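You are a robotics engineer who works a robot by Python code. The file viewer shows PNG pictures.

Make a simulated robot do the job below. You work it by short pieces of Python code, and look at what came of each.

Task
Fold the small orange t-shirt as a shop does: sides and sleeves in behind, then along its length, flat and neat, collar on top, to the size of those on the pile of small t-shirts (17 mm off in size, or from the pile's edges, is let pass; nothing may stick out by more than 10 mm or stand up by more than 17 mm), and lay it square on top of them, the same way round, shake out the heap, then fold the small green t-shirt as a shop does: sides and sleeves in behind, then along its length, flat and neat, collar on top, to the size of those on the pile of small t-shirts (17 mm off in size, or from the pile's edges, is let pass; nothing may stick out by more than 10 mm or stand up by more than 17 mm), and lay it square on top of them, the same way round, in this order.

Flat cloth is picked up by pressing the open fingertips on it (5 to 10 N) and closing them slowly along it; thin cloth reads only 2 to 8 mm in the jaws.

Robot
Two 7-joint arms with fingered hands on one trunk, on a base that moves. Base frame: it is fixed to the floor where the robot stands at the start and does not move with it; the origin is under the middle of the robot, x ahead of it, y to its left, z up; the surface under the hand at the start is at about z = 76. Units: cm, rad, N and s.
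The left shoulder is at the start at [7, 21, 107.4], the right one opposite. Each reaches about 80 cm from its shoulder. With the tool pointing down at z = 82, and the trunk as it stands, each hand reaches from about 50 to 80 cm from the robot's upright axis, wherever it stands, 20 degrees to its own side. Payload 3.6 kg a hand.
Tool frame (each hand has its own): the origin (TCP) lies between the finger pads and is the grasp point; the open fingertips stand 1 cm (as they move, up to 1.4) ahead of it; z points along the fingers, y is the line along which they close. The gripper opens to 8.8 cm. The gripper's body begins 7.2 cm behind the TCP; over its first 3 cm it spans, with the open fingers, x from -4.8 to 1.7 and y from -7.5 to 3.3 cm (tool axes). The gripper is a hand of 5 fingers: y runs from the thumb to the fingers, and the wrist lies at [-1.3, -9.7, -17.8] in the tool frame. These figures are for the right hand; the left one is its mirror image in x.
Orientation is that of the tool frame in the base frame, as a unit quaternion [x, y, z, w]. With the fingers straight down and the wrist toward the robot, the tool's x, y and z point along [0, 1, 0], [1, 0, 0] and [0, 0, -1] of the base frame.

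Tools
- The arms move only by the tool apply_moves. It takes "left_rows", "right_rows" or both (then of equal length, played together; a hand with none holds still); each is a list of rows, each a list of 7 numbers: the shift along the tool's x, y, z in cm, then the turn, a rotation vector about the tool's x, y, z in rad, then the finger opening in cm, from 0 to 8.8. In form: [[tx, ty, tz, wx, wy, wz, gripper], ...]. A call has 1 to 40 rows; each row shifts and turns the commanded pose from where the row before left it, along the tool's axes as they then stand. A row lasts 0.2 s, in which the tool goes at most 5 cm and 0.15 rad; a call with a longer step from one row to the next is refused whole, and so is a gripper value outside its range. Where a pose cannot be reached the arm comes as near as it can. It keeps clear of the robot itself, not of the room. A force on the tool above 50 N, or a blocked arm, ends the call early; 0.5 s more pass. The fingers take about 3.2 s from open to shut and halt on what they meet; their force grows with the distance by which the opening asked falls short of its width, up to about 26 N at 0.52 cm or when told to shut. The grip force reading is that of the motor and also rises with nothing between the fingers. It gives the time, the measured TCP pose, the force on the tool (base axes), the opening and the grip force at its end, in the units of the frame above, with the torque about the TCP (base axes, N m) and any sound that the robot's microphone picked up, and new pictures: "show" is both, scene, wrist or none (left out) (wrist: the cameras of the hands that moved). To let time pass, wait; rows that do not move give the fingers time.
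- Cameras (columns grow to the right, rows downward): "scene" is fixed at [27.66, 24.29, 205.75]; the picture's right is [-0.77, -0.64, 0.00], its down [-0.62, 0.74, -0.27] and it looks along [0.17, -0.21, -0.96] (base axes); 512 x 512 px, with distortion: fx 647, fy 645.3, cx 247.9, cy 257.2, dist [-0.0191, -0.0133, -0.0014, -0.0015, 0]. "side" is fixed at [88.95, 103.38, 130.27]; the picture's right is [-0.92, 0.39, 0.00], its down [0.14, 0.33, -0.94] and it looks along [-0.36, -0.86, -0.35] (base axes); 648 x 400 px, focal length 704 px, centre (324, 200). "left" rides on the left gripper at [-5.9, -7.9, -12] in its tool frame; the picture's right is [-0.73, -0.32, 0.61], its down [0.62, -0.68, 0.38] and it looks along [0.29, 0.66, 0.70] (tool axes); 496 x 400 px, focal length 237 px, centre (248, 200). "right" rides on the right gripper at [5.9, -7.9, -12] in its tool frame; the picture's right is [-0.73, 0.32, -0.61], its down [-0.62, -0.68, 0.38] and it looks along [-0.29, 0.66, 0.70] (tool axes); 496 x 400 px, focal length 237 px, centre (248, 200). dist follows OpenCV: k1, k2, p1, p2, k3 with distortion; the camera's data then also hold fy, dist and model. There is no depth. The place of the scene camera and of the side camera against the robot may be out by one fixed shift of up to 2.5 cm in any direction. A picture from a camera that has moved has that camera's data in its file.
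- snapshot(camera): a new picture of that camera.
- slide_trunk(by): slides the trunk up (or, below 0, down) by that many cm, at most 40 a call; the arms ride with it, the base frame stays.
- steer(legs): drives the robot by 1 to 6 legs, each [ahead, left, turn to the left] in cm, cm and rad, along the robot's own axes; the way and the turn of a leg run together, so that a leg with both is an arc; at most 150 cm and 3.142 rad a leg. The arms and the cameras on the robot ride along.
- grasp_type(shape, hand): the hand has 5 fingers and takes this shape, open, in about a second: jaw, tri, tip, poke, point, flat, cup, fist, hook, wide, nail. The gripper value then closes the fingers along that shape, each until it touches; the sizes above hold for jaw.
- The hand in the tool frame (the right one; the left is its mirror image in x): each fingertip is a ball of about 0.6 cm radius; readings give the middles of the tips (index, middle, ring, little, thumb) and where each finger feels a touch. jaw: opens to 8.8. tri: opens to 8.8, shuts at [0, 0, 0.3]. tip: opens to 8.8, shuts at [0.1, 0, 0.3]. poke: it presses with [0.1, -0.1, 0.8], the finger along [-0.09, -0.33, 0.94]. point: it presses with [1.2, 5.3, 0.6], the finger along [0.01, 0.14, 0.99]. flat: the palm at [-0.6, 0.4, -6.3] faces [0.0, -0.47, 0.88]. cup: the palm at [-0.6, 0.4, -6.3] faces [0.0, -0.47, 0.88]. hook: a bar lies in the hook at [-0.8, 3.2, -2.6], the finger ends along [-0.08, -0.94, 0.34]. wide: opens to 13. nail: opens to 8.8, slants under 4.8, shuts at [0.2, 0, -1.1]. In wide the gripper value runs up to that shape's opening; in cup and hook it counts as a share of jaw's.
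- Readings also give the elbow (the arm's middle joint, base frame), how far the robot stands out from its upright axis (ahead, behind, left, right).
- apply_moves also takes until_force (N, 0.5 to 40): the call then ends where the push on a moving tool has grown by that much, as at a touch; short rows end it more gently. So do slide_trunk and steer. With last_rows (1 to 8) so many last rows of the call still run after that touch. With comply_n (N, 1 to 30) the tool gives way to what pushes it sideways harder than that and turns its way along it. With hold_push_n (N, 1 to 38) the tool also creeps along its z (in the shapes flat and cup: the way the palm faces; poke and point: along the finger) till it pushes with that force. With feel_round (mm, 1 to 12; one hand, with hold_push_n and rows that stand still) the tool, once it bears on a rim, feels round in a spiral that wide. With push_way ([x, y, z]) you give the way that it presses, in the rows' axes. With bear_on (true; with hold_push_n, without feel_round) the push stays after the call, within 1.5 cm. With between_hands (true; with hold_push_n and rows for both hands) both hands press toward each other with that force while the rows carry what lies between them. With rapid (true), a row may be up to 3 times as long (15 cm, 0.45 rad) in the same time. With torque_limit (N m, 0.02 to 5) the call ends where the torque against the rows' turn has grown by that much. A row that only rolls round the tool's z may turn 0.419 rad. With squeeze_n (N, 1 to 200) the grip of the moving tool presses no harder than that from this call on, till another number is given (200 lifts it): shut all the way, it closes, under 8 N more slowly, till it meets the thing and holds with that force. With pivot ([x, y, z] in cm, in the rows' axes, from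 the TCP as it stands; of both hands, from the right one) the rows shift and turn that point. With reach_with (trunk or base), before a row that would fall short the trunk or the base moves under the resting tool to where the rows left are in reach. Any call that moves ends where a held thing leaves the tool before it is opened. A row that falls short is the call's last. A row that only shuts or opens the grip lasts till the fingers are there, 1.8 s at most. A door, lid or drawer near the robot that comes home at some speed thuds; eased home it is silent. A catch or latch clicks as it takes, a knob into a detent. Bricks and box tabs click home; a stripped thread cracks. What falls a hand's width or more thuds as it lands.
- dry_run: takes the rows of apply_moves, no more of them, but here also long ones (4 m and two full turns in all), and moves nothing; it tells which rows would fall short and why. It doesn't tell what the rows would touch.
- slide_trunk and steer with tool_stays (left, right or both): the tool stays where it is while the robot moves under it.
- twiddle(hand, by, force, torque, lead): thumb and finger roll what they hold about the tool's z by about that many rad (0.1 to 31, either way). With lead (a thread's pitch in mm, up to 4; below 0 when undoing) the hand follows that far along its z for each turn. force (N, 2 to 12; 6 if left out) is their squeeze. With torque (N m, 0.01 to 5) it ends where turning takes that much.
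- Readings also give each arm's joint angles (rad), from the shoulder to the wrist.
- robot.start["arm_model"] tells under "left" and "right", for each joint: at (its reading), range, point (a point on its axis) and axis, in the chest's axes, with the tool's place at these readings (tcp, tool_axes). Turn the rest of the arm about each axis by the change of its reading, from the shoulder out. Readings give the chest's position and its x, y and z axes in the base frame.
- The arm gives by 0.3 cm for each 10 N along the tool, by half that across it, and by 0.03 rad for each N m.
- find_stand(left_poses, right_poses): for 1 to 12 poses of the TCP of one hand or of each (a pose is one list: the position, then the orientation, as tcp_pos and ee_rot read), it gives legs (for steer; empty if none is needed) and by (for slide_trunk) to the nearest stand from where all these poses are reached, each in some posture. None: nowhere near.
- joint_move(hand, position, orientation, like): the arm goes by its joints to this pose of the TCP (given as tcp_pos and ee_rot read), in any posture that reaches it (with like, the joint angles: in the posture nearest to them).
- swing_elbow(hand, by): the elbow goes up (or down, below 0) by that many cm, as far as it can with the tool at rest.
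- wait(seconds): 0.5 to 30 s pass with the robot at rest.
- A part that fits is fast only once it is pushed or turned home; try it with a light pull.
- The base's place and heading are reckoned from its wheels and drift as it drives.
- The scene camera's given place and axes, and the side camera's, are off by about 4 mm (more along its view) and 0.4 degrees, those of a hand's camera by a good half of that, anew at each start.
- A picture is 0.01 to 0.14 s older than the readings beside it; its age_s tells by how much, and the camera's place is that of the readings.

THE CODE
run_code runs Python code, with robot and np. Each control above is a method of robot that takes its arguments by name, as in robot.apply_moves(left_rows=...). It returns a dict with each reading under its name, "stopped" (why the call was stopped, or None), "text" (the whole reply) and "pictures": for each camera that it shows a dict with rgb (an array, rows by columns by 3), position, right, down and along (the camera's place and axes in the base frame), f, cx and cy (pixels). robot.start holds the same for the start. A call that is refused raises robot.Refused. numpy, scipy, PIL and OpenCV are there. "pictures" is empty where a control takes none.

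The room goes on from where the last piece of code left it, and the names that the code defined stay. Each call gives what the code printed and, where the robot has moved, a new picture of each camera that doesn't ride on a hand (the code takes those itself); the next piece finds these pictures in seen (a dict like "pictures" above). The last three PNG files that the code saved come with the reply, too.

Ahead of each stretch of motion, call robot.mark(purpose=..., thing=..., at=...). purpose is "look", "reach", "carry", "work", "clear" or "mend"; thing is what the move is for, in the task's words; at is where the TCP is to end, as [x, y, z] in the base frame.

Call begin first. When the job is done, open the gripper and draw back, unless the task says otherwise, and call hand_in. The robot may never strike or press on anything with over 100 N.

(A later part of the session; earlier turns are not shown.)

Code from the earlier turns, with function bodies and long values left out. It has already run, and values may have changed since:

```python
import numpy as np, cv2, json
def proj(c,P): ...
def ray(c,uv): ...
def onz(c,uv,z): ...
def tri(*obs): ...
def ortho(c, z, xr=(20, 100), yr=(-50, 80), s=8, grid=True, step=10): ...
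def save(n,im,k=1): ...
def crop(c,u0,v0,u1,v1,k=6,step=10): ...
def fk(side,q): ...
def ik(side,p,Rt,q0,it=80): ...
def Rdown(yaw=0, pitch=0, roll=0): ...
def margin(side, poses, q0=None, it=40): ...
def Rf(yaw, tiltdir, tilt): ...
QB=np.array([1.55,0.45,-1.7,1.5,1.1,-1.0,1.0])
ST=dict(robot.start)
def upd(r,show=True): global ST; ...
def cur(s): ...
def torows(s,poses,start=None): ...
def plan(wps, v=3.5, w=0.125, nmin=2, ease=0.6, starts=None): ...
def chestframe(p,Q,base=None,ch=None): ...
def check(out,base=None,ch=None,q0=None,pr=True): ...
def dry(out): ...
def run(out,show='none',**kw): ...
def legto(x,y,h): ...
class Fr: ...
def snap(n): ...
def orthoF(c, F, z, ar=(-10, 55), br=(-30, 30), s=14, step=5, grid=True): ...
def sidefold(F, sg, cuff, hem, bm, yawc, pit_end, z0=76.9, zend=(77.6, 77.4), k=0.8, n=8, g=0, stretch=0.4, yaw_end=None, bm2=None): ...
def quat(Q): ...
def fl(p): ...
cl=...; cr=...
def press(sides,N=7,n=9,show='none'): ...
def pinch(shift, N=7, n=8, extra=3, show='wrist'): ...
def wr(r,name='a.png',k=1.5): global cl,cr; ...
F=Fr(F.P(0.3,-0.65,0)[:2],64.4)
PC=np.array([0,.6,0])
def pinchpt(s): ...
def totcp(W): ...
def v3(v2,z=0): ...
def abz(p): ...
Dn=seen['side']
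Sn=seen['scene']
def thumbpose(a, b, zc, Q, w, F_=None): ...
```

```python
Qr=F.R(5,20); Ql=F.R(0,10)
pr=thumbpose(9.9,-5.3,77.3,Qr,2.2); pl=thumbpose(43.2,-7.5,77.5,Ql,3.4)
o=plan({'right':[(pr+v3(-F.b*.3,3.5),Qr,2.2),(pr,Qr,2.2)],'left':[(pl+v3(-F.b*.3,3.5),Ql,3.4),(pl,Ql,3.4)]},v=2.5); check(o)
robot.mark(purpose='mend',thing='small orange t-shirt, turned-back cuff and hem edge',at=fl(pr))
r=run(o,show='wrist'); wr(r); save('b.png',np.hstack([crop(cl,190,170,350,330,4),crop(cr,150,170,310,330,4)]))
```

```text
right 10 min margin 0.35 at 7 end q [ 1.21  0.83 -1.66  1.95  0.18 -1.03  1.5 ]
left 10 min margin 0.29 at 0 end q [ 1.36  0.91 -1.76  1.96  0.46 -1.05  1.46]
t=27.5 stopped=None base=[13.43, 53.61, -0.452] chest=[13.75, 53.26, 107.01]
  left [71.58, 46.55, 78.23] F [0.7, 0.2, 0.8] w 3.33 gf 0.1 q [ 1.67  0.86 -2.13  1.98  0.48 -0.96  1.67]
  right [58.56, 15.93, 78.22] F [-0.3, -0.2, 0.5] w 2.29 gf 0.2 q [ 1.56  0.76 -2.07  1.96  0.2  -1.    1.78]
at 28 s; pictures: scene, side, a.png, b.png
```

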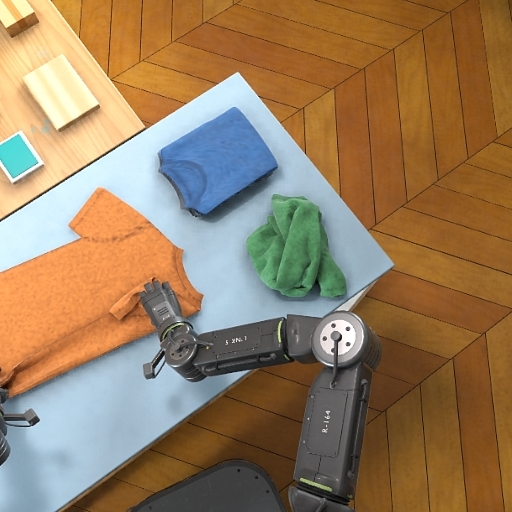

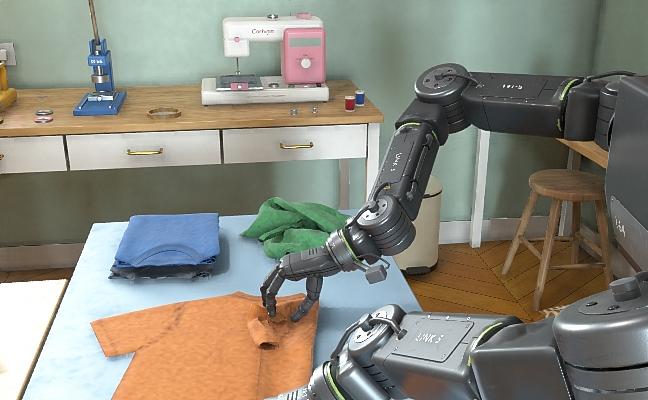

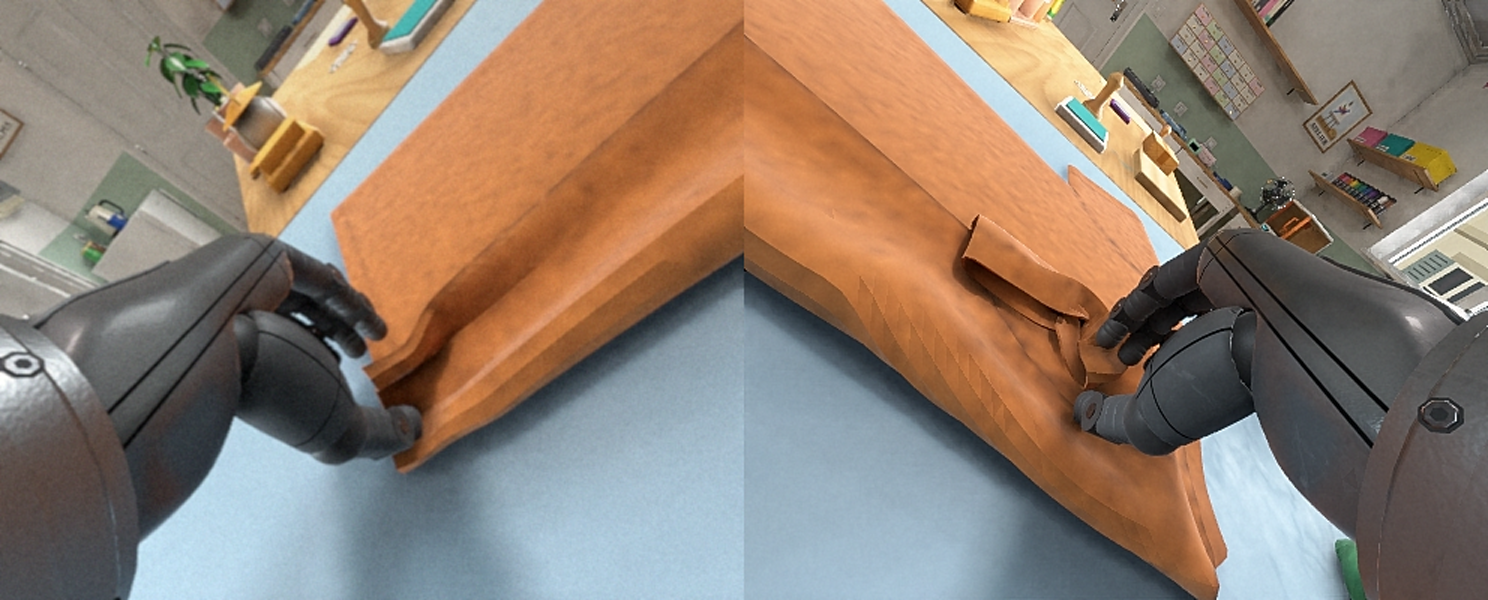

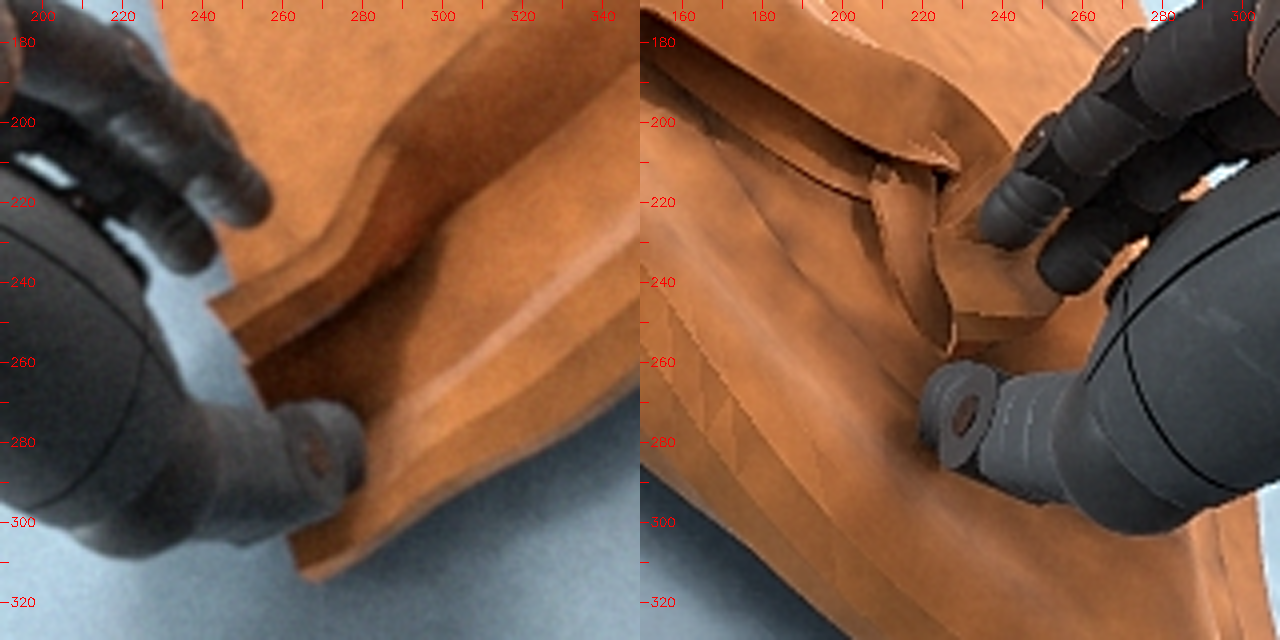

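```python
p,Q=cur('right')
o=plan({'right':[(p+v3(F.b*.1,-.5),Q,0),(p+v3(F.b*.1,-.5),Q,0)]},nmin=8,ease=0)
o['right']+=[o['right'][-1]]*2
r=run(o,show='wrist'); wr(r,'c.png',2); print(ST['right_fingertips'])
p0=pinchpt('right'); a0,b0=F.ab(p0); print(a0,b0,p0[2])
W={'right':[],'left':[]}
for i in range(1,7):
    u=i/6; th=np.pi*u; Q=F.R(5,20-40*u)
    W['right'].append((F.P(a0+(10.6-a0)*u,b0+(6.6-b0)*(1-np.cos(th))/2,p0[2]+(77.7-p0[2])*u+3.2*np.sin(th))-Q@PC,Q,0))
    W['left'].append((thumbpose(43.0,-7.5+8*u,77.5-.25*min(1,2*u),Ql,3.4),Ql,3.4))
o=plan(W,v=1.5,w=.08); check(o)
r=run(o,show='wrist'); wr(r); save('b.png',orthoF(snap('scene'),F,76.0))
```

```text
t=30.3 stopped=None base=[13.43, 53.61, -0.452] chest=[13.75, 53.26, 107.01]
  left [71.6, 46.54, 78.2] F [0.2, 0.1, 1.3] w 3.33 gf 0.0 q [ 1.67  0.86 -2.13  1.98  0.48 -0.96  1.67]
  right [58.63, 15.89, 77.67] F [-0.1, 0.1, 1.0] w 0.18 gf 25.0 q [ 1.54  0.75 -2.07  1.95  0.18 -0.99  1.79]
[[0.55, 0.69, 0.24], [-0.92, 0.71, 0.33], [-2.3, 0.14, -0.04], [-3.52, 0.32, -1.03], [0.1, 0.59, -0.26]]
10.044081448771921 -3.1957485895744075 77.87392583489735
right 12 min margin 0.33 at 11 end q [ 1.48  0.25 -1.77  0.74  1.55 -1.09  0.44]
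left 12 min margin 0.41 at 1 end q [ 1.29  0.76 -1.6   1.61  0.58 -0.93  1.23]
t=33.6 stopped=None base=[13.43, 53.61, -0.451] chest=[13.85, 53.25, 107.34]
  left [78.74, 42.85, 77.91] F [-0.2, 0.0, 0.2] w 3.48 gf 0.2 q [ 1.65  0.69 -2.12  1.63  0.61 -0.76  1.55]
  right [67.8, 12.13, 77.9] F [0.3, 0.7, 0.3] w 0.1 gf 26.1 q [ 1.53  0.24 -1.92  0.75  1.67 -1.03  0.45]
at 34 s; pictures: scene, side, c.png, a.png, b.png
```

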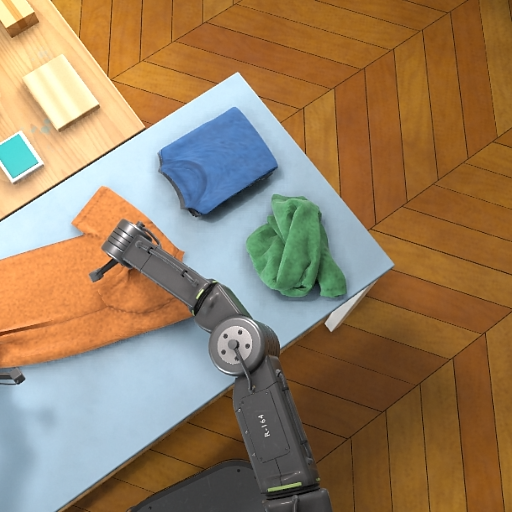

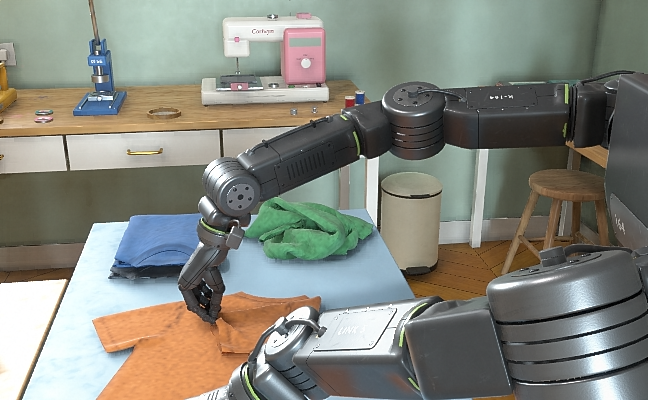

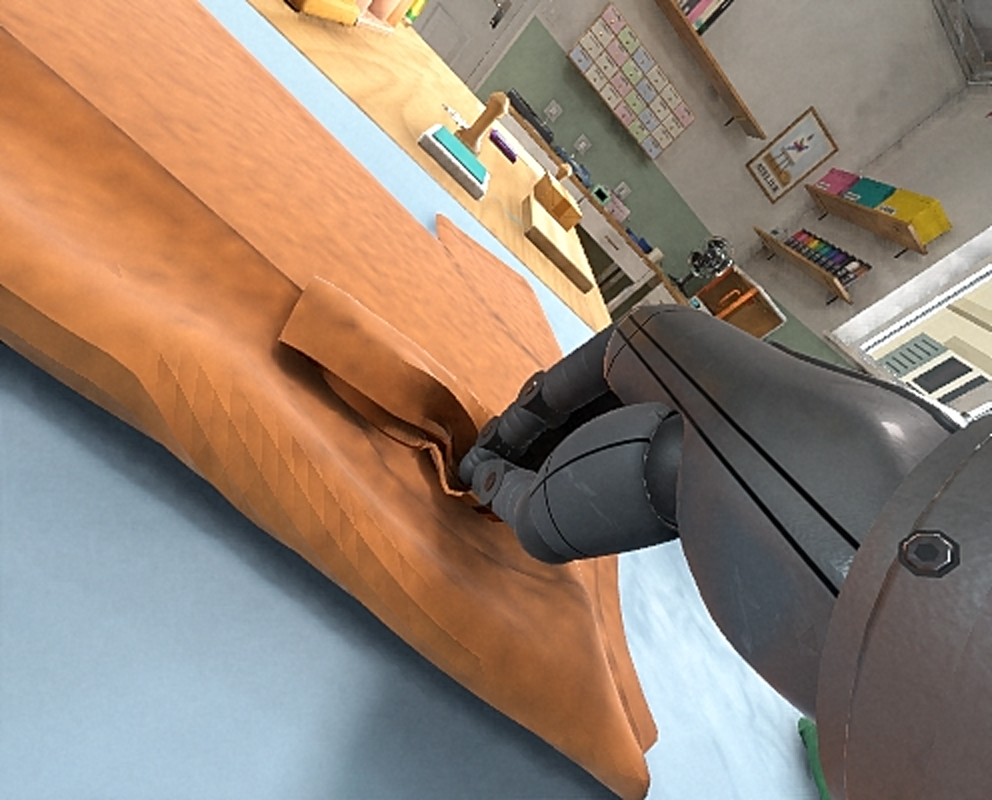

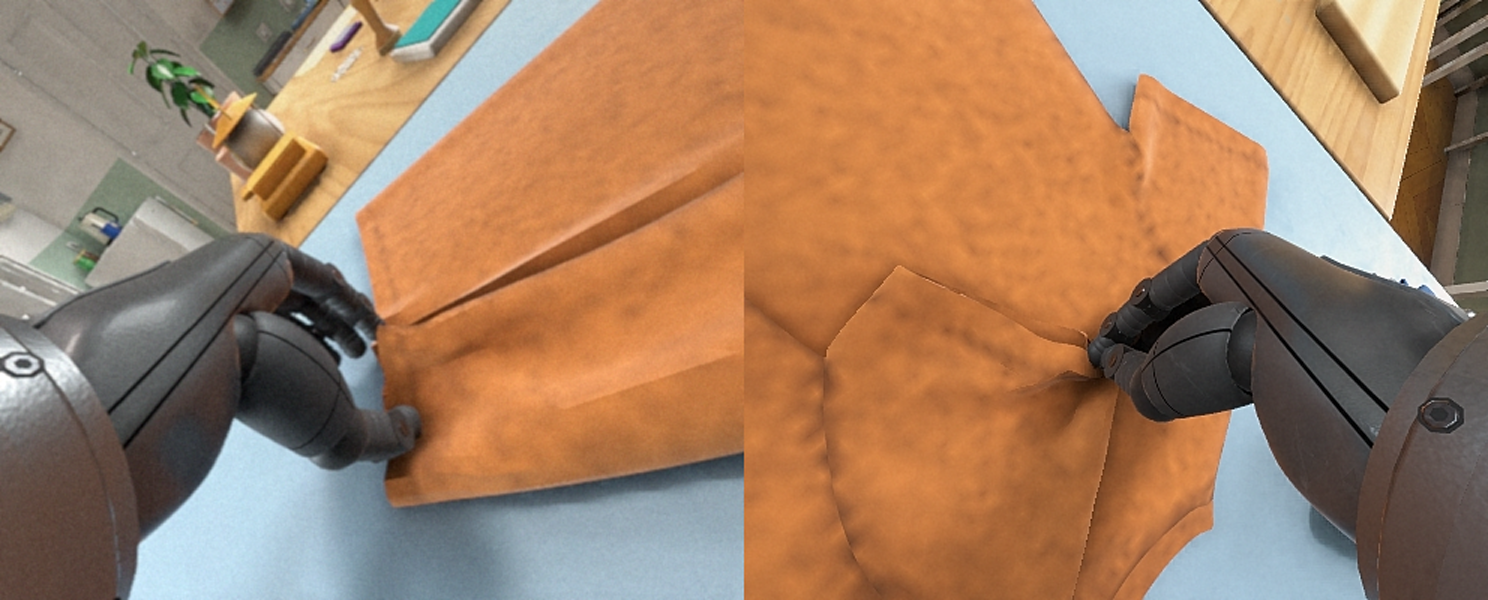

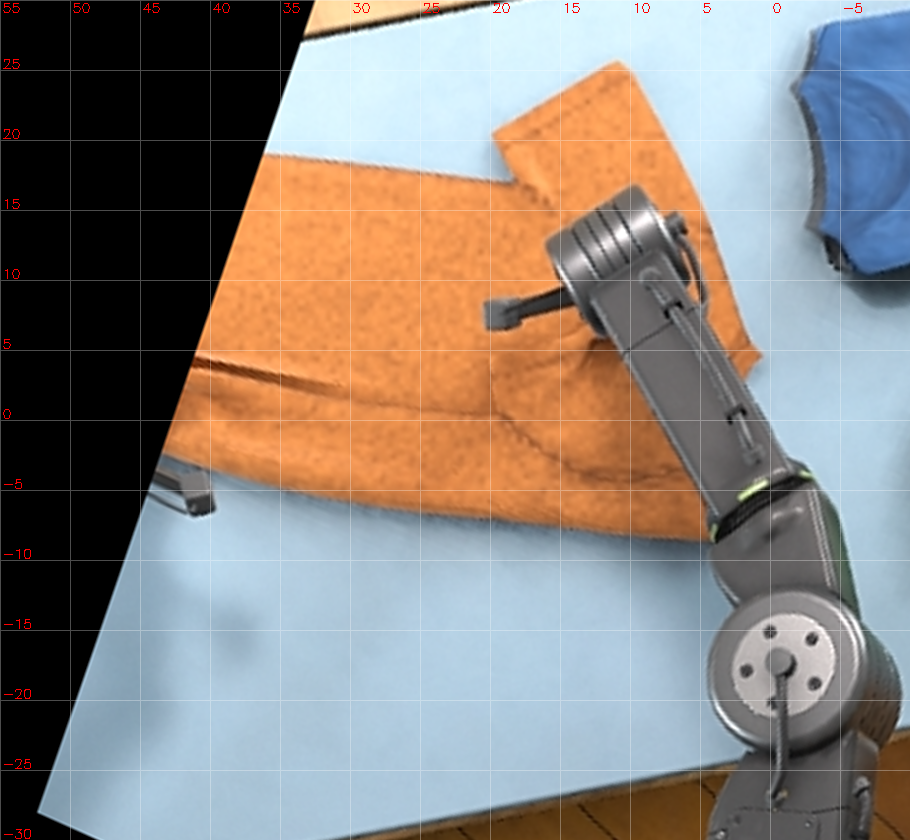

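```python
p,Q=cur('left')
o=plan({'left':[(p+v3(-F.b*.3,-.2),Q,3.4),(p+v3(-F.b*6.6+F.a*.5,-.2),Q,3.4)]},v=1.2); check(o)
robot.mark(purpose='mend',thing='small orange t-shirt, straighten the hem end',at=fl(o['left'][-1][0]))
r=run(o,show='wrist'); wr(r); save('b.png',orthoF(snap('scene'),F,76.0)); save('c.png',orthoF(cl,F,76.2))
```

```text
left 8 min margin 0.39 at 7 end q [ 1.29  0.9  -1.68  1.9   0.46 -1.02  1.39]
t=35.7 stopped=None base=[13.43, 53.61, -0.452] chest=[13.82, 53.27, 107.45]
  left [73.03, 46.11, 77.72] F [1.1, -1.1, 2.2] w 3.46 gf 0.1 q [ 1.65  0.84 -2.13  1.91  0.47 -0.91  1.66]
  right [67.82, 12.12, 77.91] F [0.3, 1.0, 0.5] w 0.1 gf 25.7 q [ 1.53  0.23 -1.92  0.75  1.67 -1.03  0.45]
at 36 s; pictures: scene, side, a.png, b.png, c.png
```

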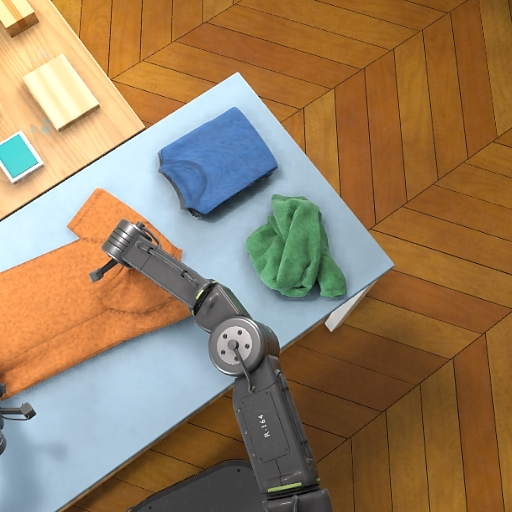

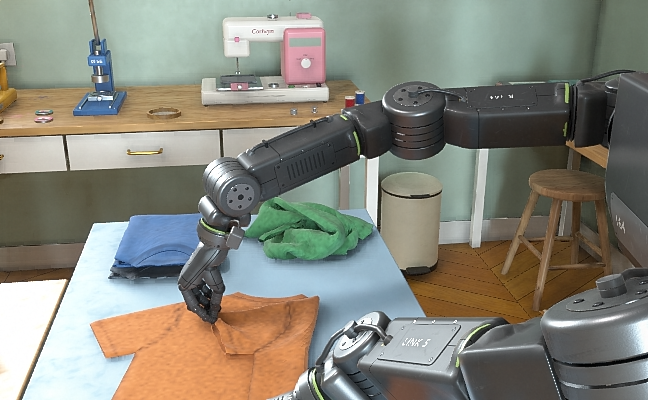

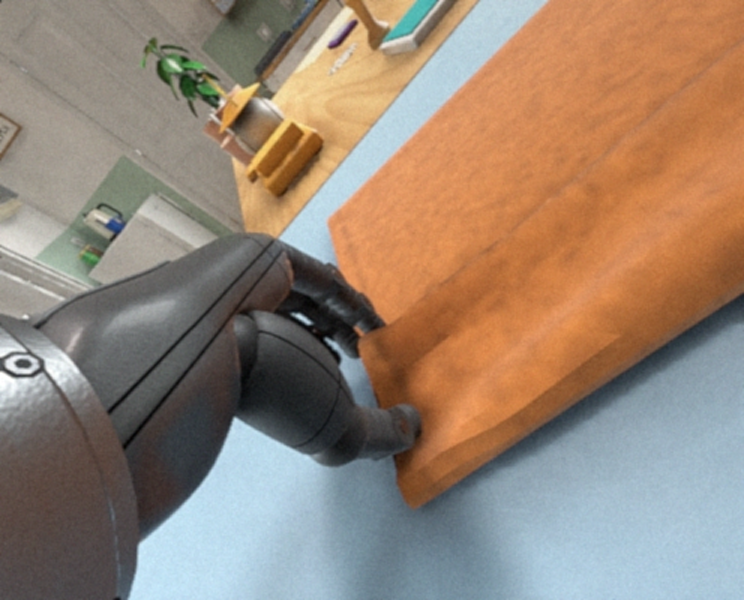

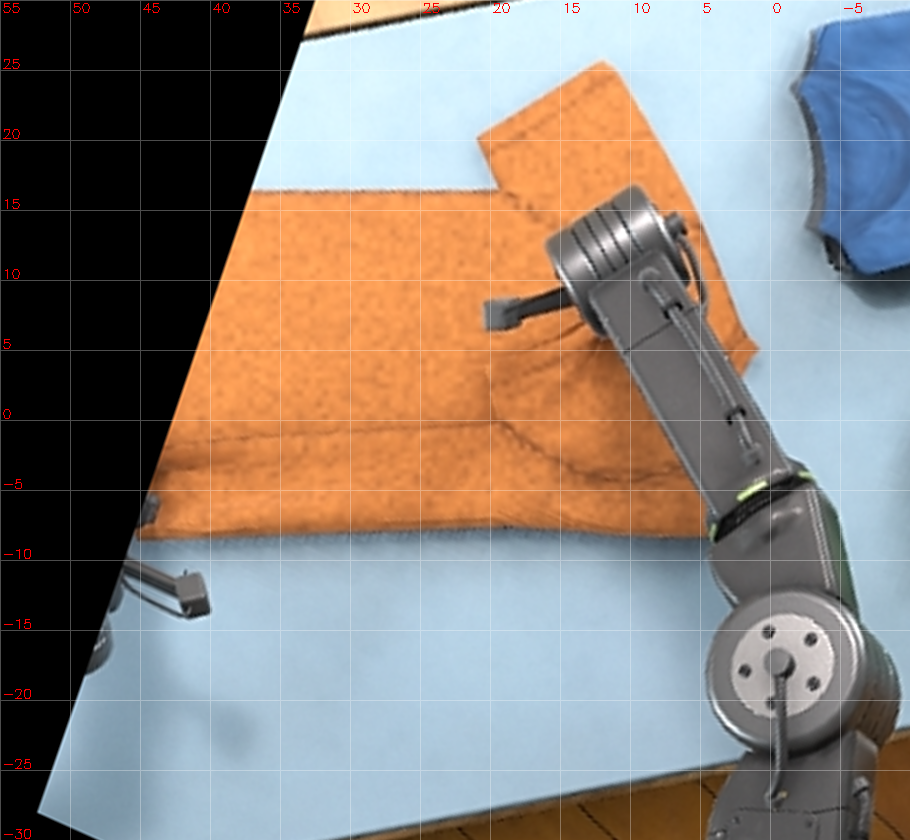

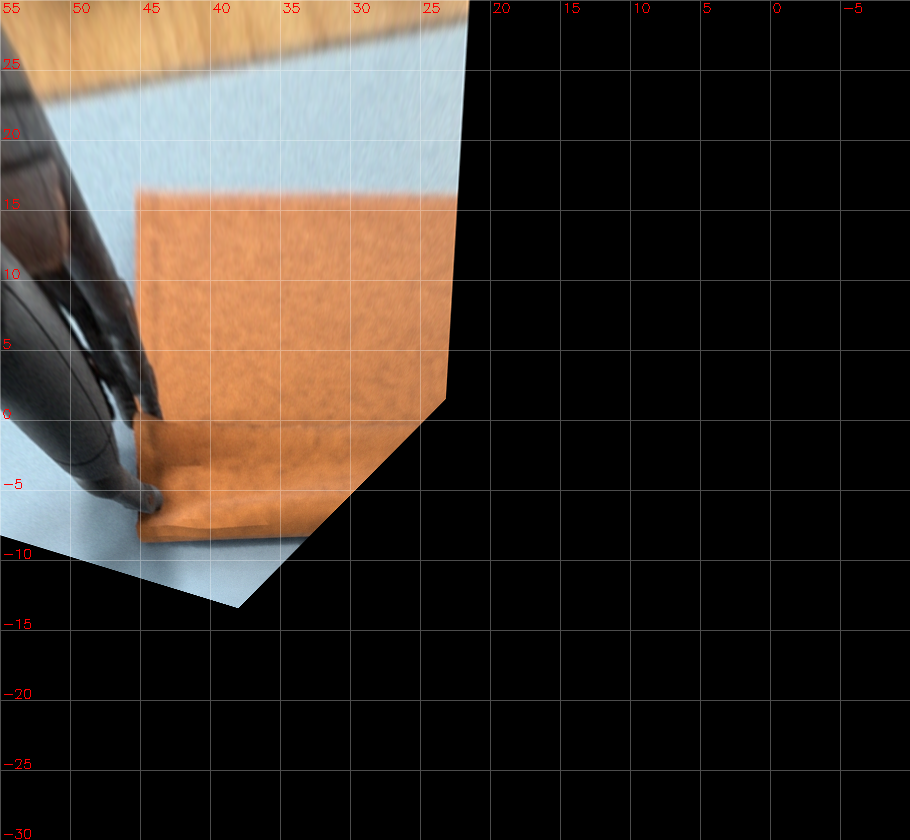

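```python
pr,Qr=cur('right'); pl,Ql=cur('left')
o=plan({'right':[(pr+v3(F.b*.2,.1),Qr,1.8),(pr+v3(F.b*1.2,1.2),Qr,2.4),(F.P(11.5,8.5,85),F.R(5,-5),2.4)],
        'left':[(pl+v3(F.b*0,1.5),Ql,3.4),(pl+v3(F.b*.5,3),Ql,3.0),(F.P(42.5,0,85),F.R(0,0),2.4)]},v=2.5); check(o)
robot.mark(purpose='clear',thing='small orange t-shirt, near side',at=fl(o['right'][-1][0]))
r=run(o,show='wrist'); wr(r); save('b.png',orthoF(snap('scene'),F,76.0))
def stand(F_,a0,d,dh=0): 
    p=F_.P(a0,-d,0); return [p[0],p[1],np.radians(F_.h+dh)]
def mg(s,poses,base,ch): return margin(s,[chestframe(p,Q,base,ch) for p,Q in poses],QB if s=='right' else QB,50)[0]
for ch in (99,104):
  for d in (48,50):
    for a0 in (18,21):
      B=stand(F,a0,d)
      print(ch,d,a0,'side',mg('right',[(F.P(12,23.3,77),F.R(10)),(F.P(12,-4,78),F.R(10,25)),(F.P(12,-4,78),F.R(10,40)),(F.P(12,-4,78),F.R(-10,30))],B,ch),mg('left',[(F.P(43,14.5,77),F.R(0)),(F.P(43,5,78),F.R(0,35)),(F.P(43,5,78),F.R(0,45))],B,ch),
       'len',mg('right',[(F.P(40,-5.5,77),F.R(45)),(F.P(43,-5.5,77),F.R(90)),(F.P(22,-5.5,92),F.R(90,15)),(F.P(3,-5.5,79),F.R(90,30))],B,ch),mg('left',[(F.P(43,6,77),F.R(-45)),(F.P(43,6,77),F.R(-90)),(F.P(22,6,92),F.R(-90,-10)),(F.P(3,6,79),F.R(-90,-20)),(F.P(3,6,79),F.R(-90,-30))],B,ch))
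```

```text
right 9 min margin 0.33 at 4 end q [ 1.57  0.39 -1.73  1.05  1.31 -0.98  0.69]
left 9 min margin 0.36 at 8 end q [ 1.6   0.77 -1.76  1.69  0.99 -1.05  1.12]
t=38.9 stopped=None base=[13.43, 53.61, -0.452] chest=[13.85, 53.25, 107.31]
  left [76.04, 43.59, 84.97] F [0.2, -0.5, -0.3] w 2.65 gf 0.0 q [ 1.87  0.71 -2.12  1.71  1.09 -0.88  1.26]
  right [70.3, 11.95, 85.0] F [-0.1, 0.2, 0.0] w 2.29 gf 0.0 q [ 1.73  0.35 -2.03  1.07  1.52 -0.84  0.74]
99 48 18 side [0.47 0.02 0.04 0.14] [0.43 0.24 0.26] len [0.29 0.24 0.47 0.33] [ 0.57  0.22  0.2   0.11 -4.55]
99 48 21 side [ 0.48 -0.58 -0.81  0.07] [0.4  0.23 0.24] len [0.38 0.34 0.46 0.28] [ 0.57  0.26  0.21 -3.52 -7.73]
99 50 18 side [0.5  0.03 0.1  0.14] [0.44 0.32 0.33] len [0.29 0.22 0.45 0.31] [ 0.56  0.2   0.17 -1.42 -6.2 ]
99 50 21 side [0.5  0.05 0.06 0.13] [0.42 0.3  0.31] len [0.38 0.33 0.43 0.26] [ 0.56  0.23  0.18 -6.54 -9.65]
104 48 18 side [0.54 0.12 0.15 0.22] [0.49 0.33 0.37] len [0.29 0.23 0.52 0.35] [ 0.67  0.26  0.26  0.11 -5.15]
104 48 21 side [0.55 0.09 0.12 0.16] [0.46 0.32 0.35] len [0.38 0.34 0.52 0.29] [ 0.67  0.29  0.27 -4.21 -8.2 ]
104 50 18 side [0.5  0.04 0.2  0.24] [0.51 0.4  0.43] len [0.29 0.21 0.49 0.32] [ 0.65  0.23  0.24 -2.11 -6.19]
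104 50 21 side [0.58 0.07 0.17 0.22] [0.48 0.37 0.39] len [0.38 0.32 0.49 0.28] [ 0.66  0.27  0.24 -6.79 -9.23]
at 39 s; pictures: scene, side, a.png, b.png
```

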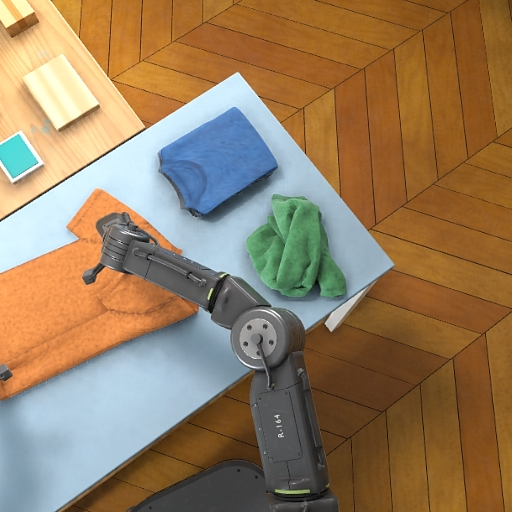

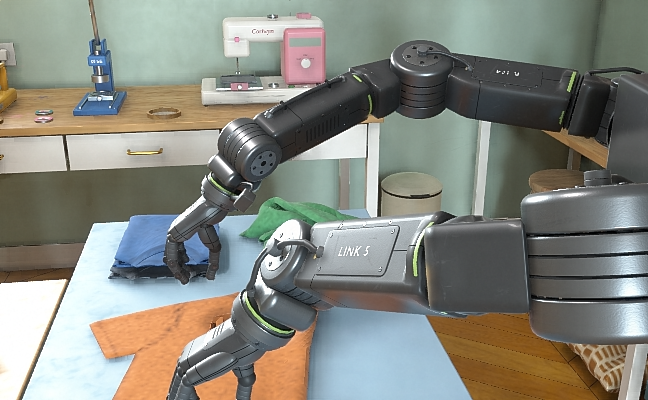

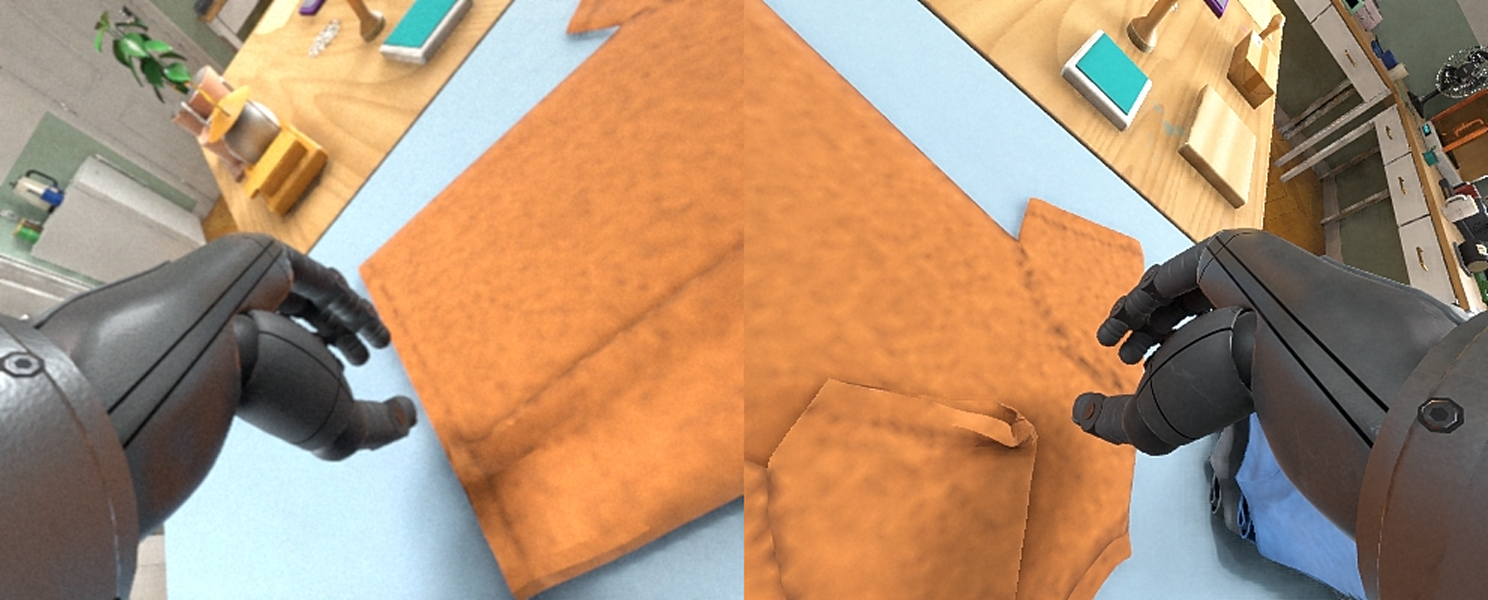

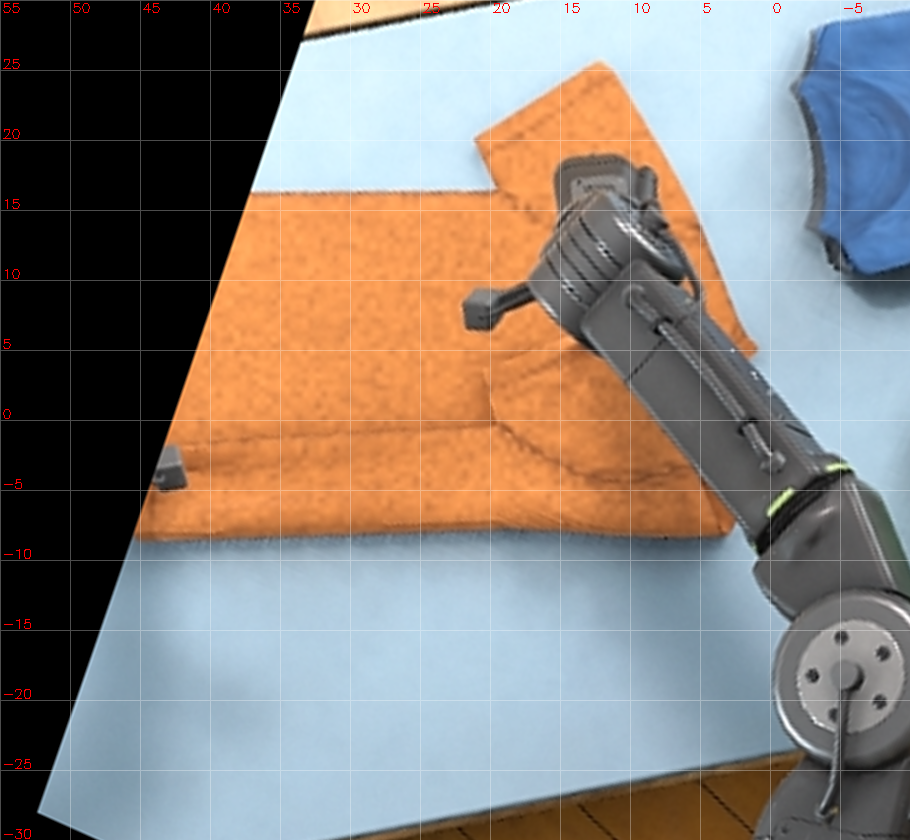

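```python
B=stand(F,18,48); print(B,legto(*B))
robot.mark(purpose='reach',thing='small orange t-shirt, far sleeve and hem corner',at=fl(F.P(12,23.3,77)))
r=upd(robot.steer(legs=[legto(*B)]))
cl=snap('left'); cr=snap('right')
print(F.ab(ST['robot x, y, heading']),abz(cur('left')[0]),abz(cur('right')[0]))
save('a.png',orthoF(r['pictures']['scene'],F,76)); save('b.png',orthoF(cl,F,76.1,(20,55),(-10,30),22)); save('c.png',orthoF(cr,F,76.1,(-5,40),(-10,30),22))
```

```text
[np.float64(22.190548999227723), np.float64(42.22735675210758), np.float64(-0.44680428851054826)] [12.835631052493238, -6.446613505112463, 0.005195711489451749]
t=44.0 stopped=stopped in leg 1: the robot was blocked (the scanner: something stands in the base's way); the commanded pose is now the measured one base=[19.6, 45.09, -0.453] chest=[20.17, 44.96, 107.31]
  left [82.42, 35.52, 84.99] F [0.5, -0.1, 0.2] w 2.65 gf 0.1 q [ 1.87  0.71 -2.12  1.71  1.09 -0.88  1.26]
  right [76.76, 3.86, 84.98] F [0.4, 0.3, 0.5] w 2.29 gf 0.0 q [ 1.73  0.35 -2.03  1.07  1.52 -0.84  0.74]
[ 19.46 -51.57] [37.98  9.22 84.99] [ 6.98 17.79 84.98]
at 44 s; pictures: scene, side, a.png, b.png, c.png
```

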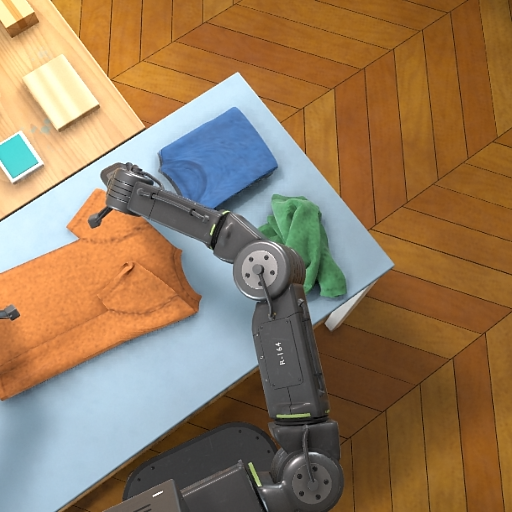

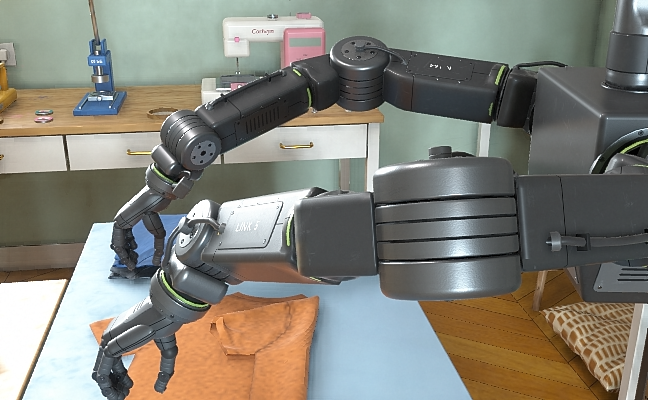

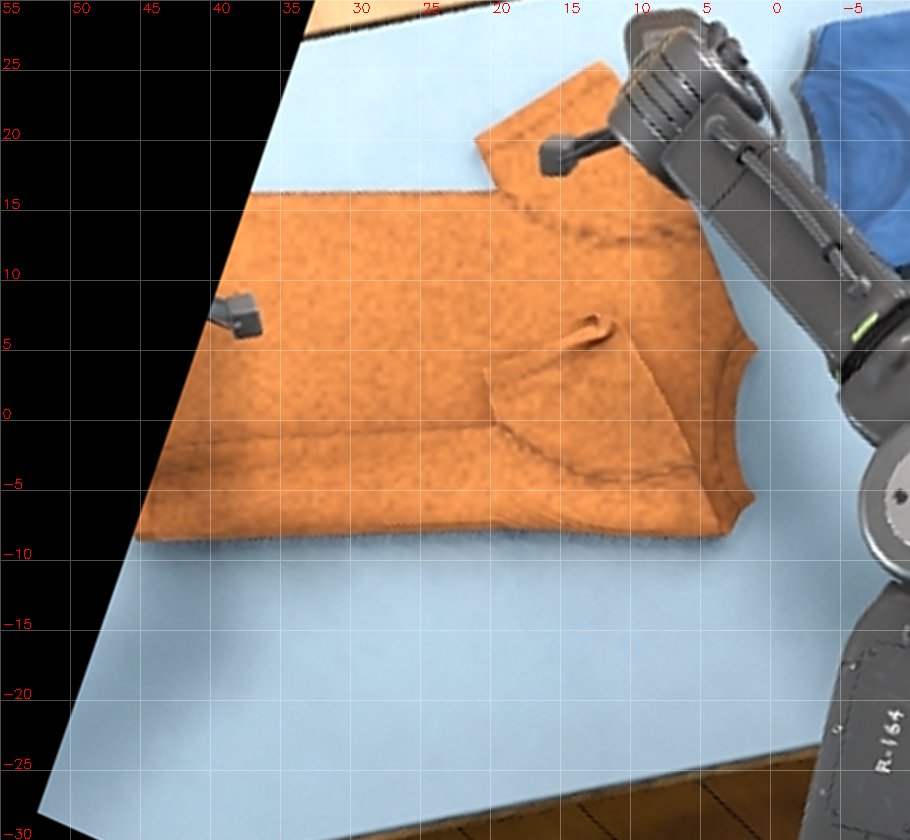

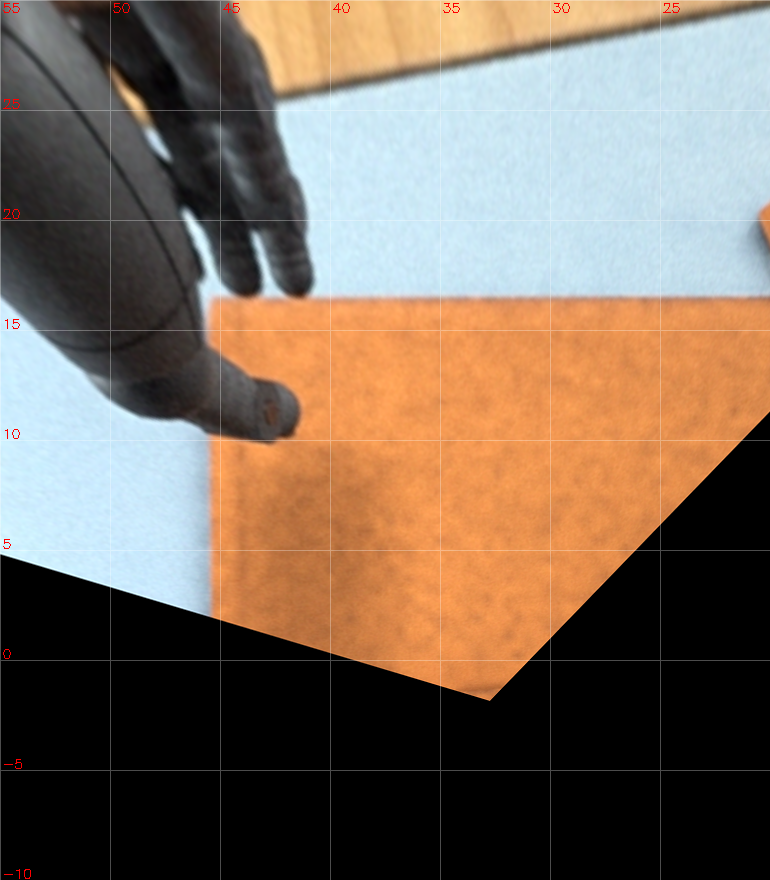

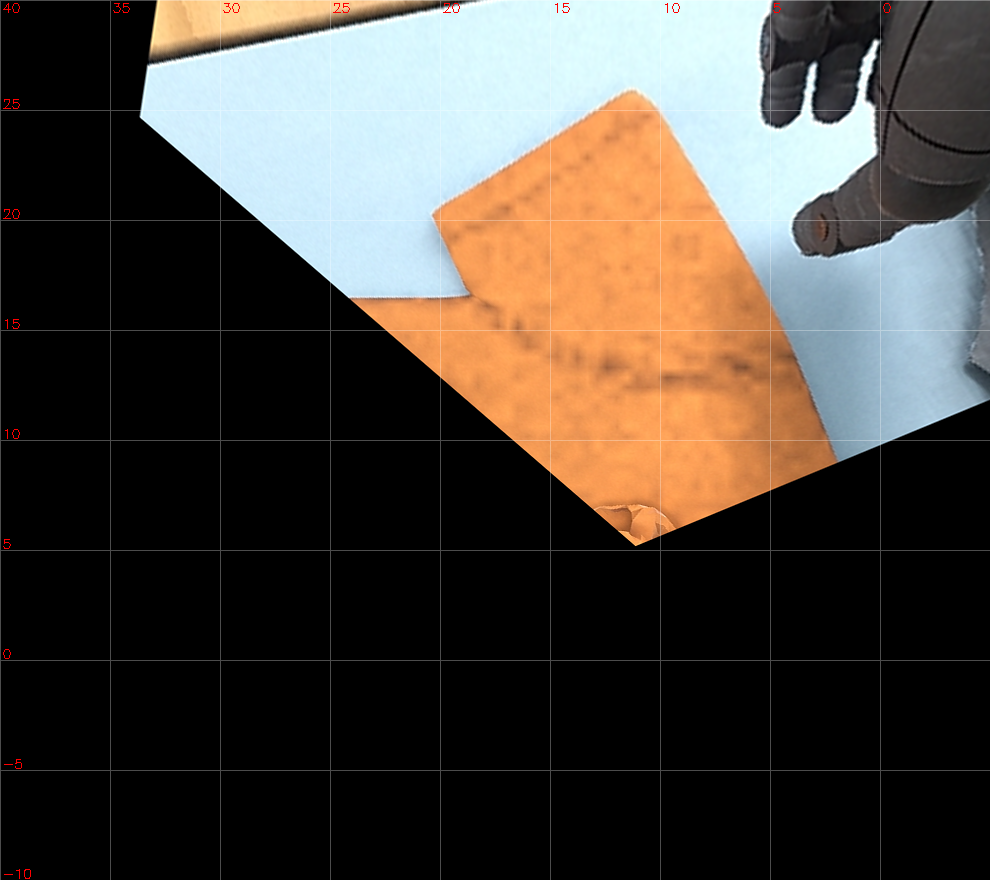

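```python
cuffT=(11.9,23.2); hemT=(43.4,14.5)
o1=plan({'right':[(F.P(11.5,22.8,81),F.R(0),2.4),(F.P(*cuffT,78.2),F.R(0),2.4)],
        'left':[(F.P(43,14.2,81),F.R(0),2.4),(F.P(*hemT,78.2),F.R(0),2.4)]},v=2.5)
res=check(o1)
W=sidefold(F,1,(11.9,22.3),(43.4,13.6),10.2,0,(35,40),z0=77.3,zend=(78.6,78.3),k=.8,bm2=9.6,yaw_end=-5)
W['left']=[(p+np.array([0,0,.6*np.sin(np.pi*(i+1)/8)]),Q,g) for i,(p,Q,g) in enumerate(W['left'])]
o2=plan(totcp(W),v=2.0,w=.09,starts={s:o1[s][-1][:2] for s in o1})
o12={s:o1[s]+[(o1[s][-1][0]-[0,0,1.2],)+o1[s][-1][1:]]+o2[s] for s in o1}; check(o12); d=dry(o12)
```

```text
right 7 min margin 0.16 at 6 end q [ 1.38 -0.11 -1.58  0.19  1.26 -0.78  0.44]
left 7 min margin 0.48 at 1 end q [ 1.39  0.74 -1.65  1.34  1.   -0.86  0.85]
right 30 min margin -8.37 at 29 end q [ 1.86  0.02 -2.55  2.17  0.29 -1.39  2.79]
left 30 min margin 0.48 at 1 end q [ 0.71  1.06 -1.28  1.97 -0.49 -0.91  1.74]
right hand would fall short: row 8, 27, 28, 29, 30 (row 8: the arm is stretched; short by 1.0 cm and 0.0 rad; another posture of the arm reaches the last pose; with reach_with the robot looks for a place from which the rows are in reach)
left fingertips at the last pose, as now bent (base frame): [[82.5, 41.4, 78.8], [83.1, 42.7, 78.8], [83.5, 44.0, 79.1], [83.6, 45.4, 80.0], [80.1, 43.1, 76.5]]
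right fingertips at the last pose, as now bent (base frame): [[62.4, 16.8, 79.1], [61.7, 15.6, 79.0], [60.8, 14.4, 79.2], [59.8, 13.5, 80.0], [59.6, 17.9, 77.0]]
at 44 s; pictures: scene, side
```

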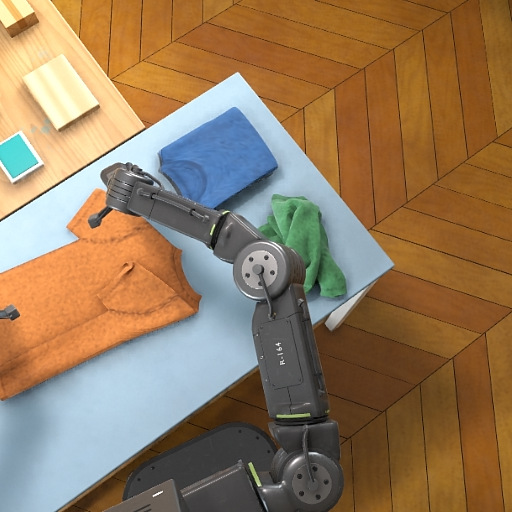

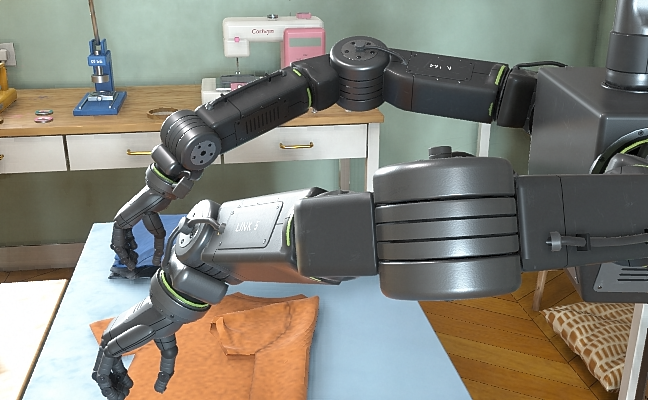

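```python
cuffT=(11.9,23.1)
for ch in (98,100,102):
    print(ch,ik('right',*chestframe(F.P(*cuffT,76.7),F.R(4),None,ch),ST['right_joint angles'])[:4])
o=plan({'right':[(F.P(*cuffT,86.2),F.R(4),2.4)],'left':[(F.P(*hemT,86.2),F.R(0),2.4)]},v=2.5); check(o); d=dry(o)
if 'every row is in reach' in d['text']:
    r=run(o)
    r=upd(robot.slide_trunk(by=-7.8))
    cl=snap('left'); cr=snap('right'); save('a.png',np.hstack([cl['rgb'],cr['rgb']]),1.5)
    save('b.png',np.hstack([orthoF(cl,F,76.1,(35,50),(8,24),30,2),orthoF(cr,F,76.1,(5,22),(14,30),30,2)]))
    print(abz(cur('left')[0]),abz(cur('right')[0]))
```

```text
98 (array([ 1.53,  0.06, -1.64,  0.53,  1.31, -0.91,  0.51]), np.float64(3.7356323980498535e-14), np.float64(4.665896049553771e-16), np.float64(0.4585996581021251))
100 (array([ 1.49,  0.04, -1.63,  0.5 ,  1.29, -0.88,  0.5 ]), np.float64(4.4382267634009717e-14), np.float64(3.8715423857607753e-16), np.float64(0.4438186848594266))
102 (array([ 1.45,  0.02, -1.62,  0.45,  1.28, -0.85,  0.48]), np.float64(1.2979787887465935e-12), np.float64(2.4280373171611992e-14), np.float64(0.41139483514157954))
right 6 min margin 0.46 at 5 end q [ 1.53  0.06 -1.65  0.53  1.32 -0.91  0.51]
left 6 min margin 0.45 at 2 end q [ 1.59  0.77 -1.71  1.41  1.15 -0.96  0.81]
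every row is in reach
left fingertips at the last pose, as now bent (base frame): [[90.9, 36.9, 85.9], [91.5, 38.2, 85.9], [92.1, 39.5, 86.2], [92.9, 40.6, 87.2], [87.8, 39.0, 86.0]]
right fingertips at the last pose, as now bent (base frame): [[85.5, 5.9, 85.9], [85.0, 4.6, 85.9], [84.5, 3.3, 86.2], [84.2, 2.0, 87.2], [82.0, 6.7, 85.9]]
t=46.6 stopped=None base=[19.6, 45.09, -0.453] chest=[20.21, 44.99, 107.31]
  left [89.5, 38.24, 86.21] F [0.4, -0.2, -0.4] w 2.65 gf 0.1 q [ 1.83  0.72 -2.08  1.43  1.29 -0.79  0.92]
  right [83.68, 6.12, 86.23] F [0.2, 0.1, -0.1] w 2.29 gf 0.1 q [ 1.63  0.08 -1.94  0.62  1.56 -0.83  0.58]
t=48.2 stopped=None base=[19.6, 45.09, -0.453] chest=[20.16, 45.0, 99.35]
  left [89.44, 38.21, 78.51] F [0.3, 0.0, -0.1] w 2.65 gf 0.1 q [ 1.85  0.71 -2.11  1.44  1.31 -0.78  0.92]
  right [83.55, 6.07, 78.59] F [0.1, 0.0, 0.6] w 2.29 gf 0.1 q [ 1.65  0.08 -1.98  0.63  1.6  -0.82  0.59]
[43.43 14.38 78.51] [11.9  22.96 78.59]
at 48 s; pictures: scene, side, a.png, b.png
```

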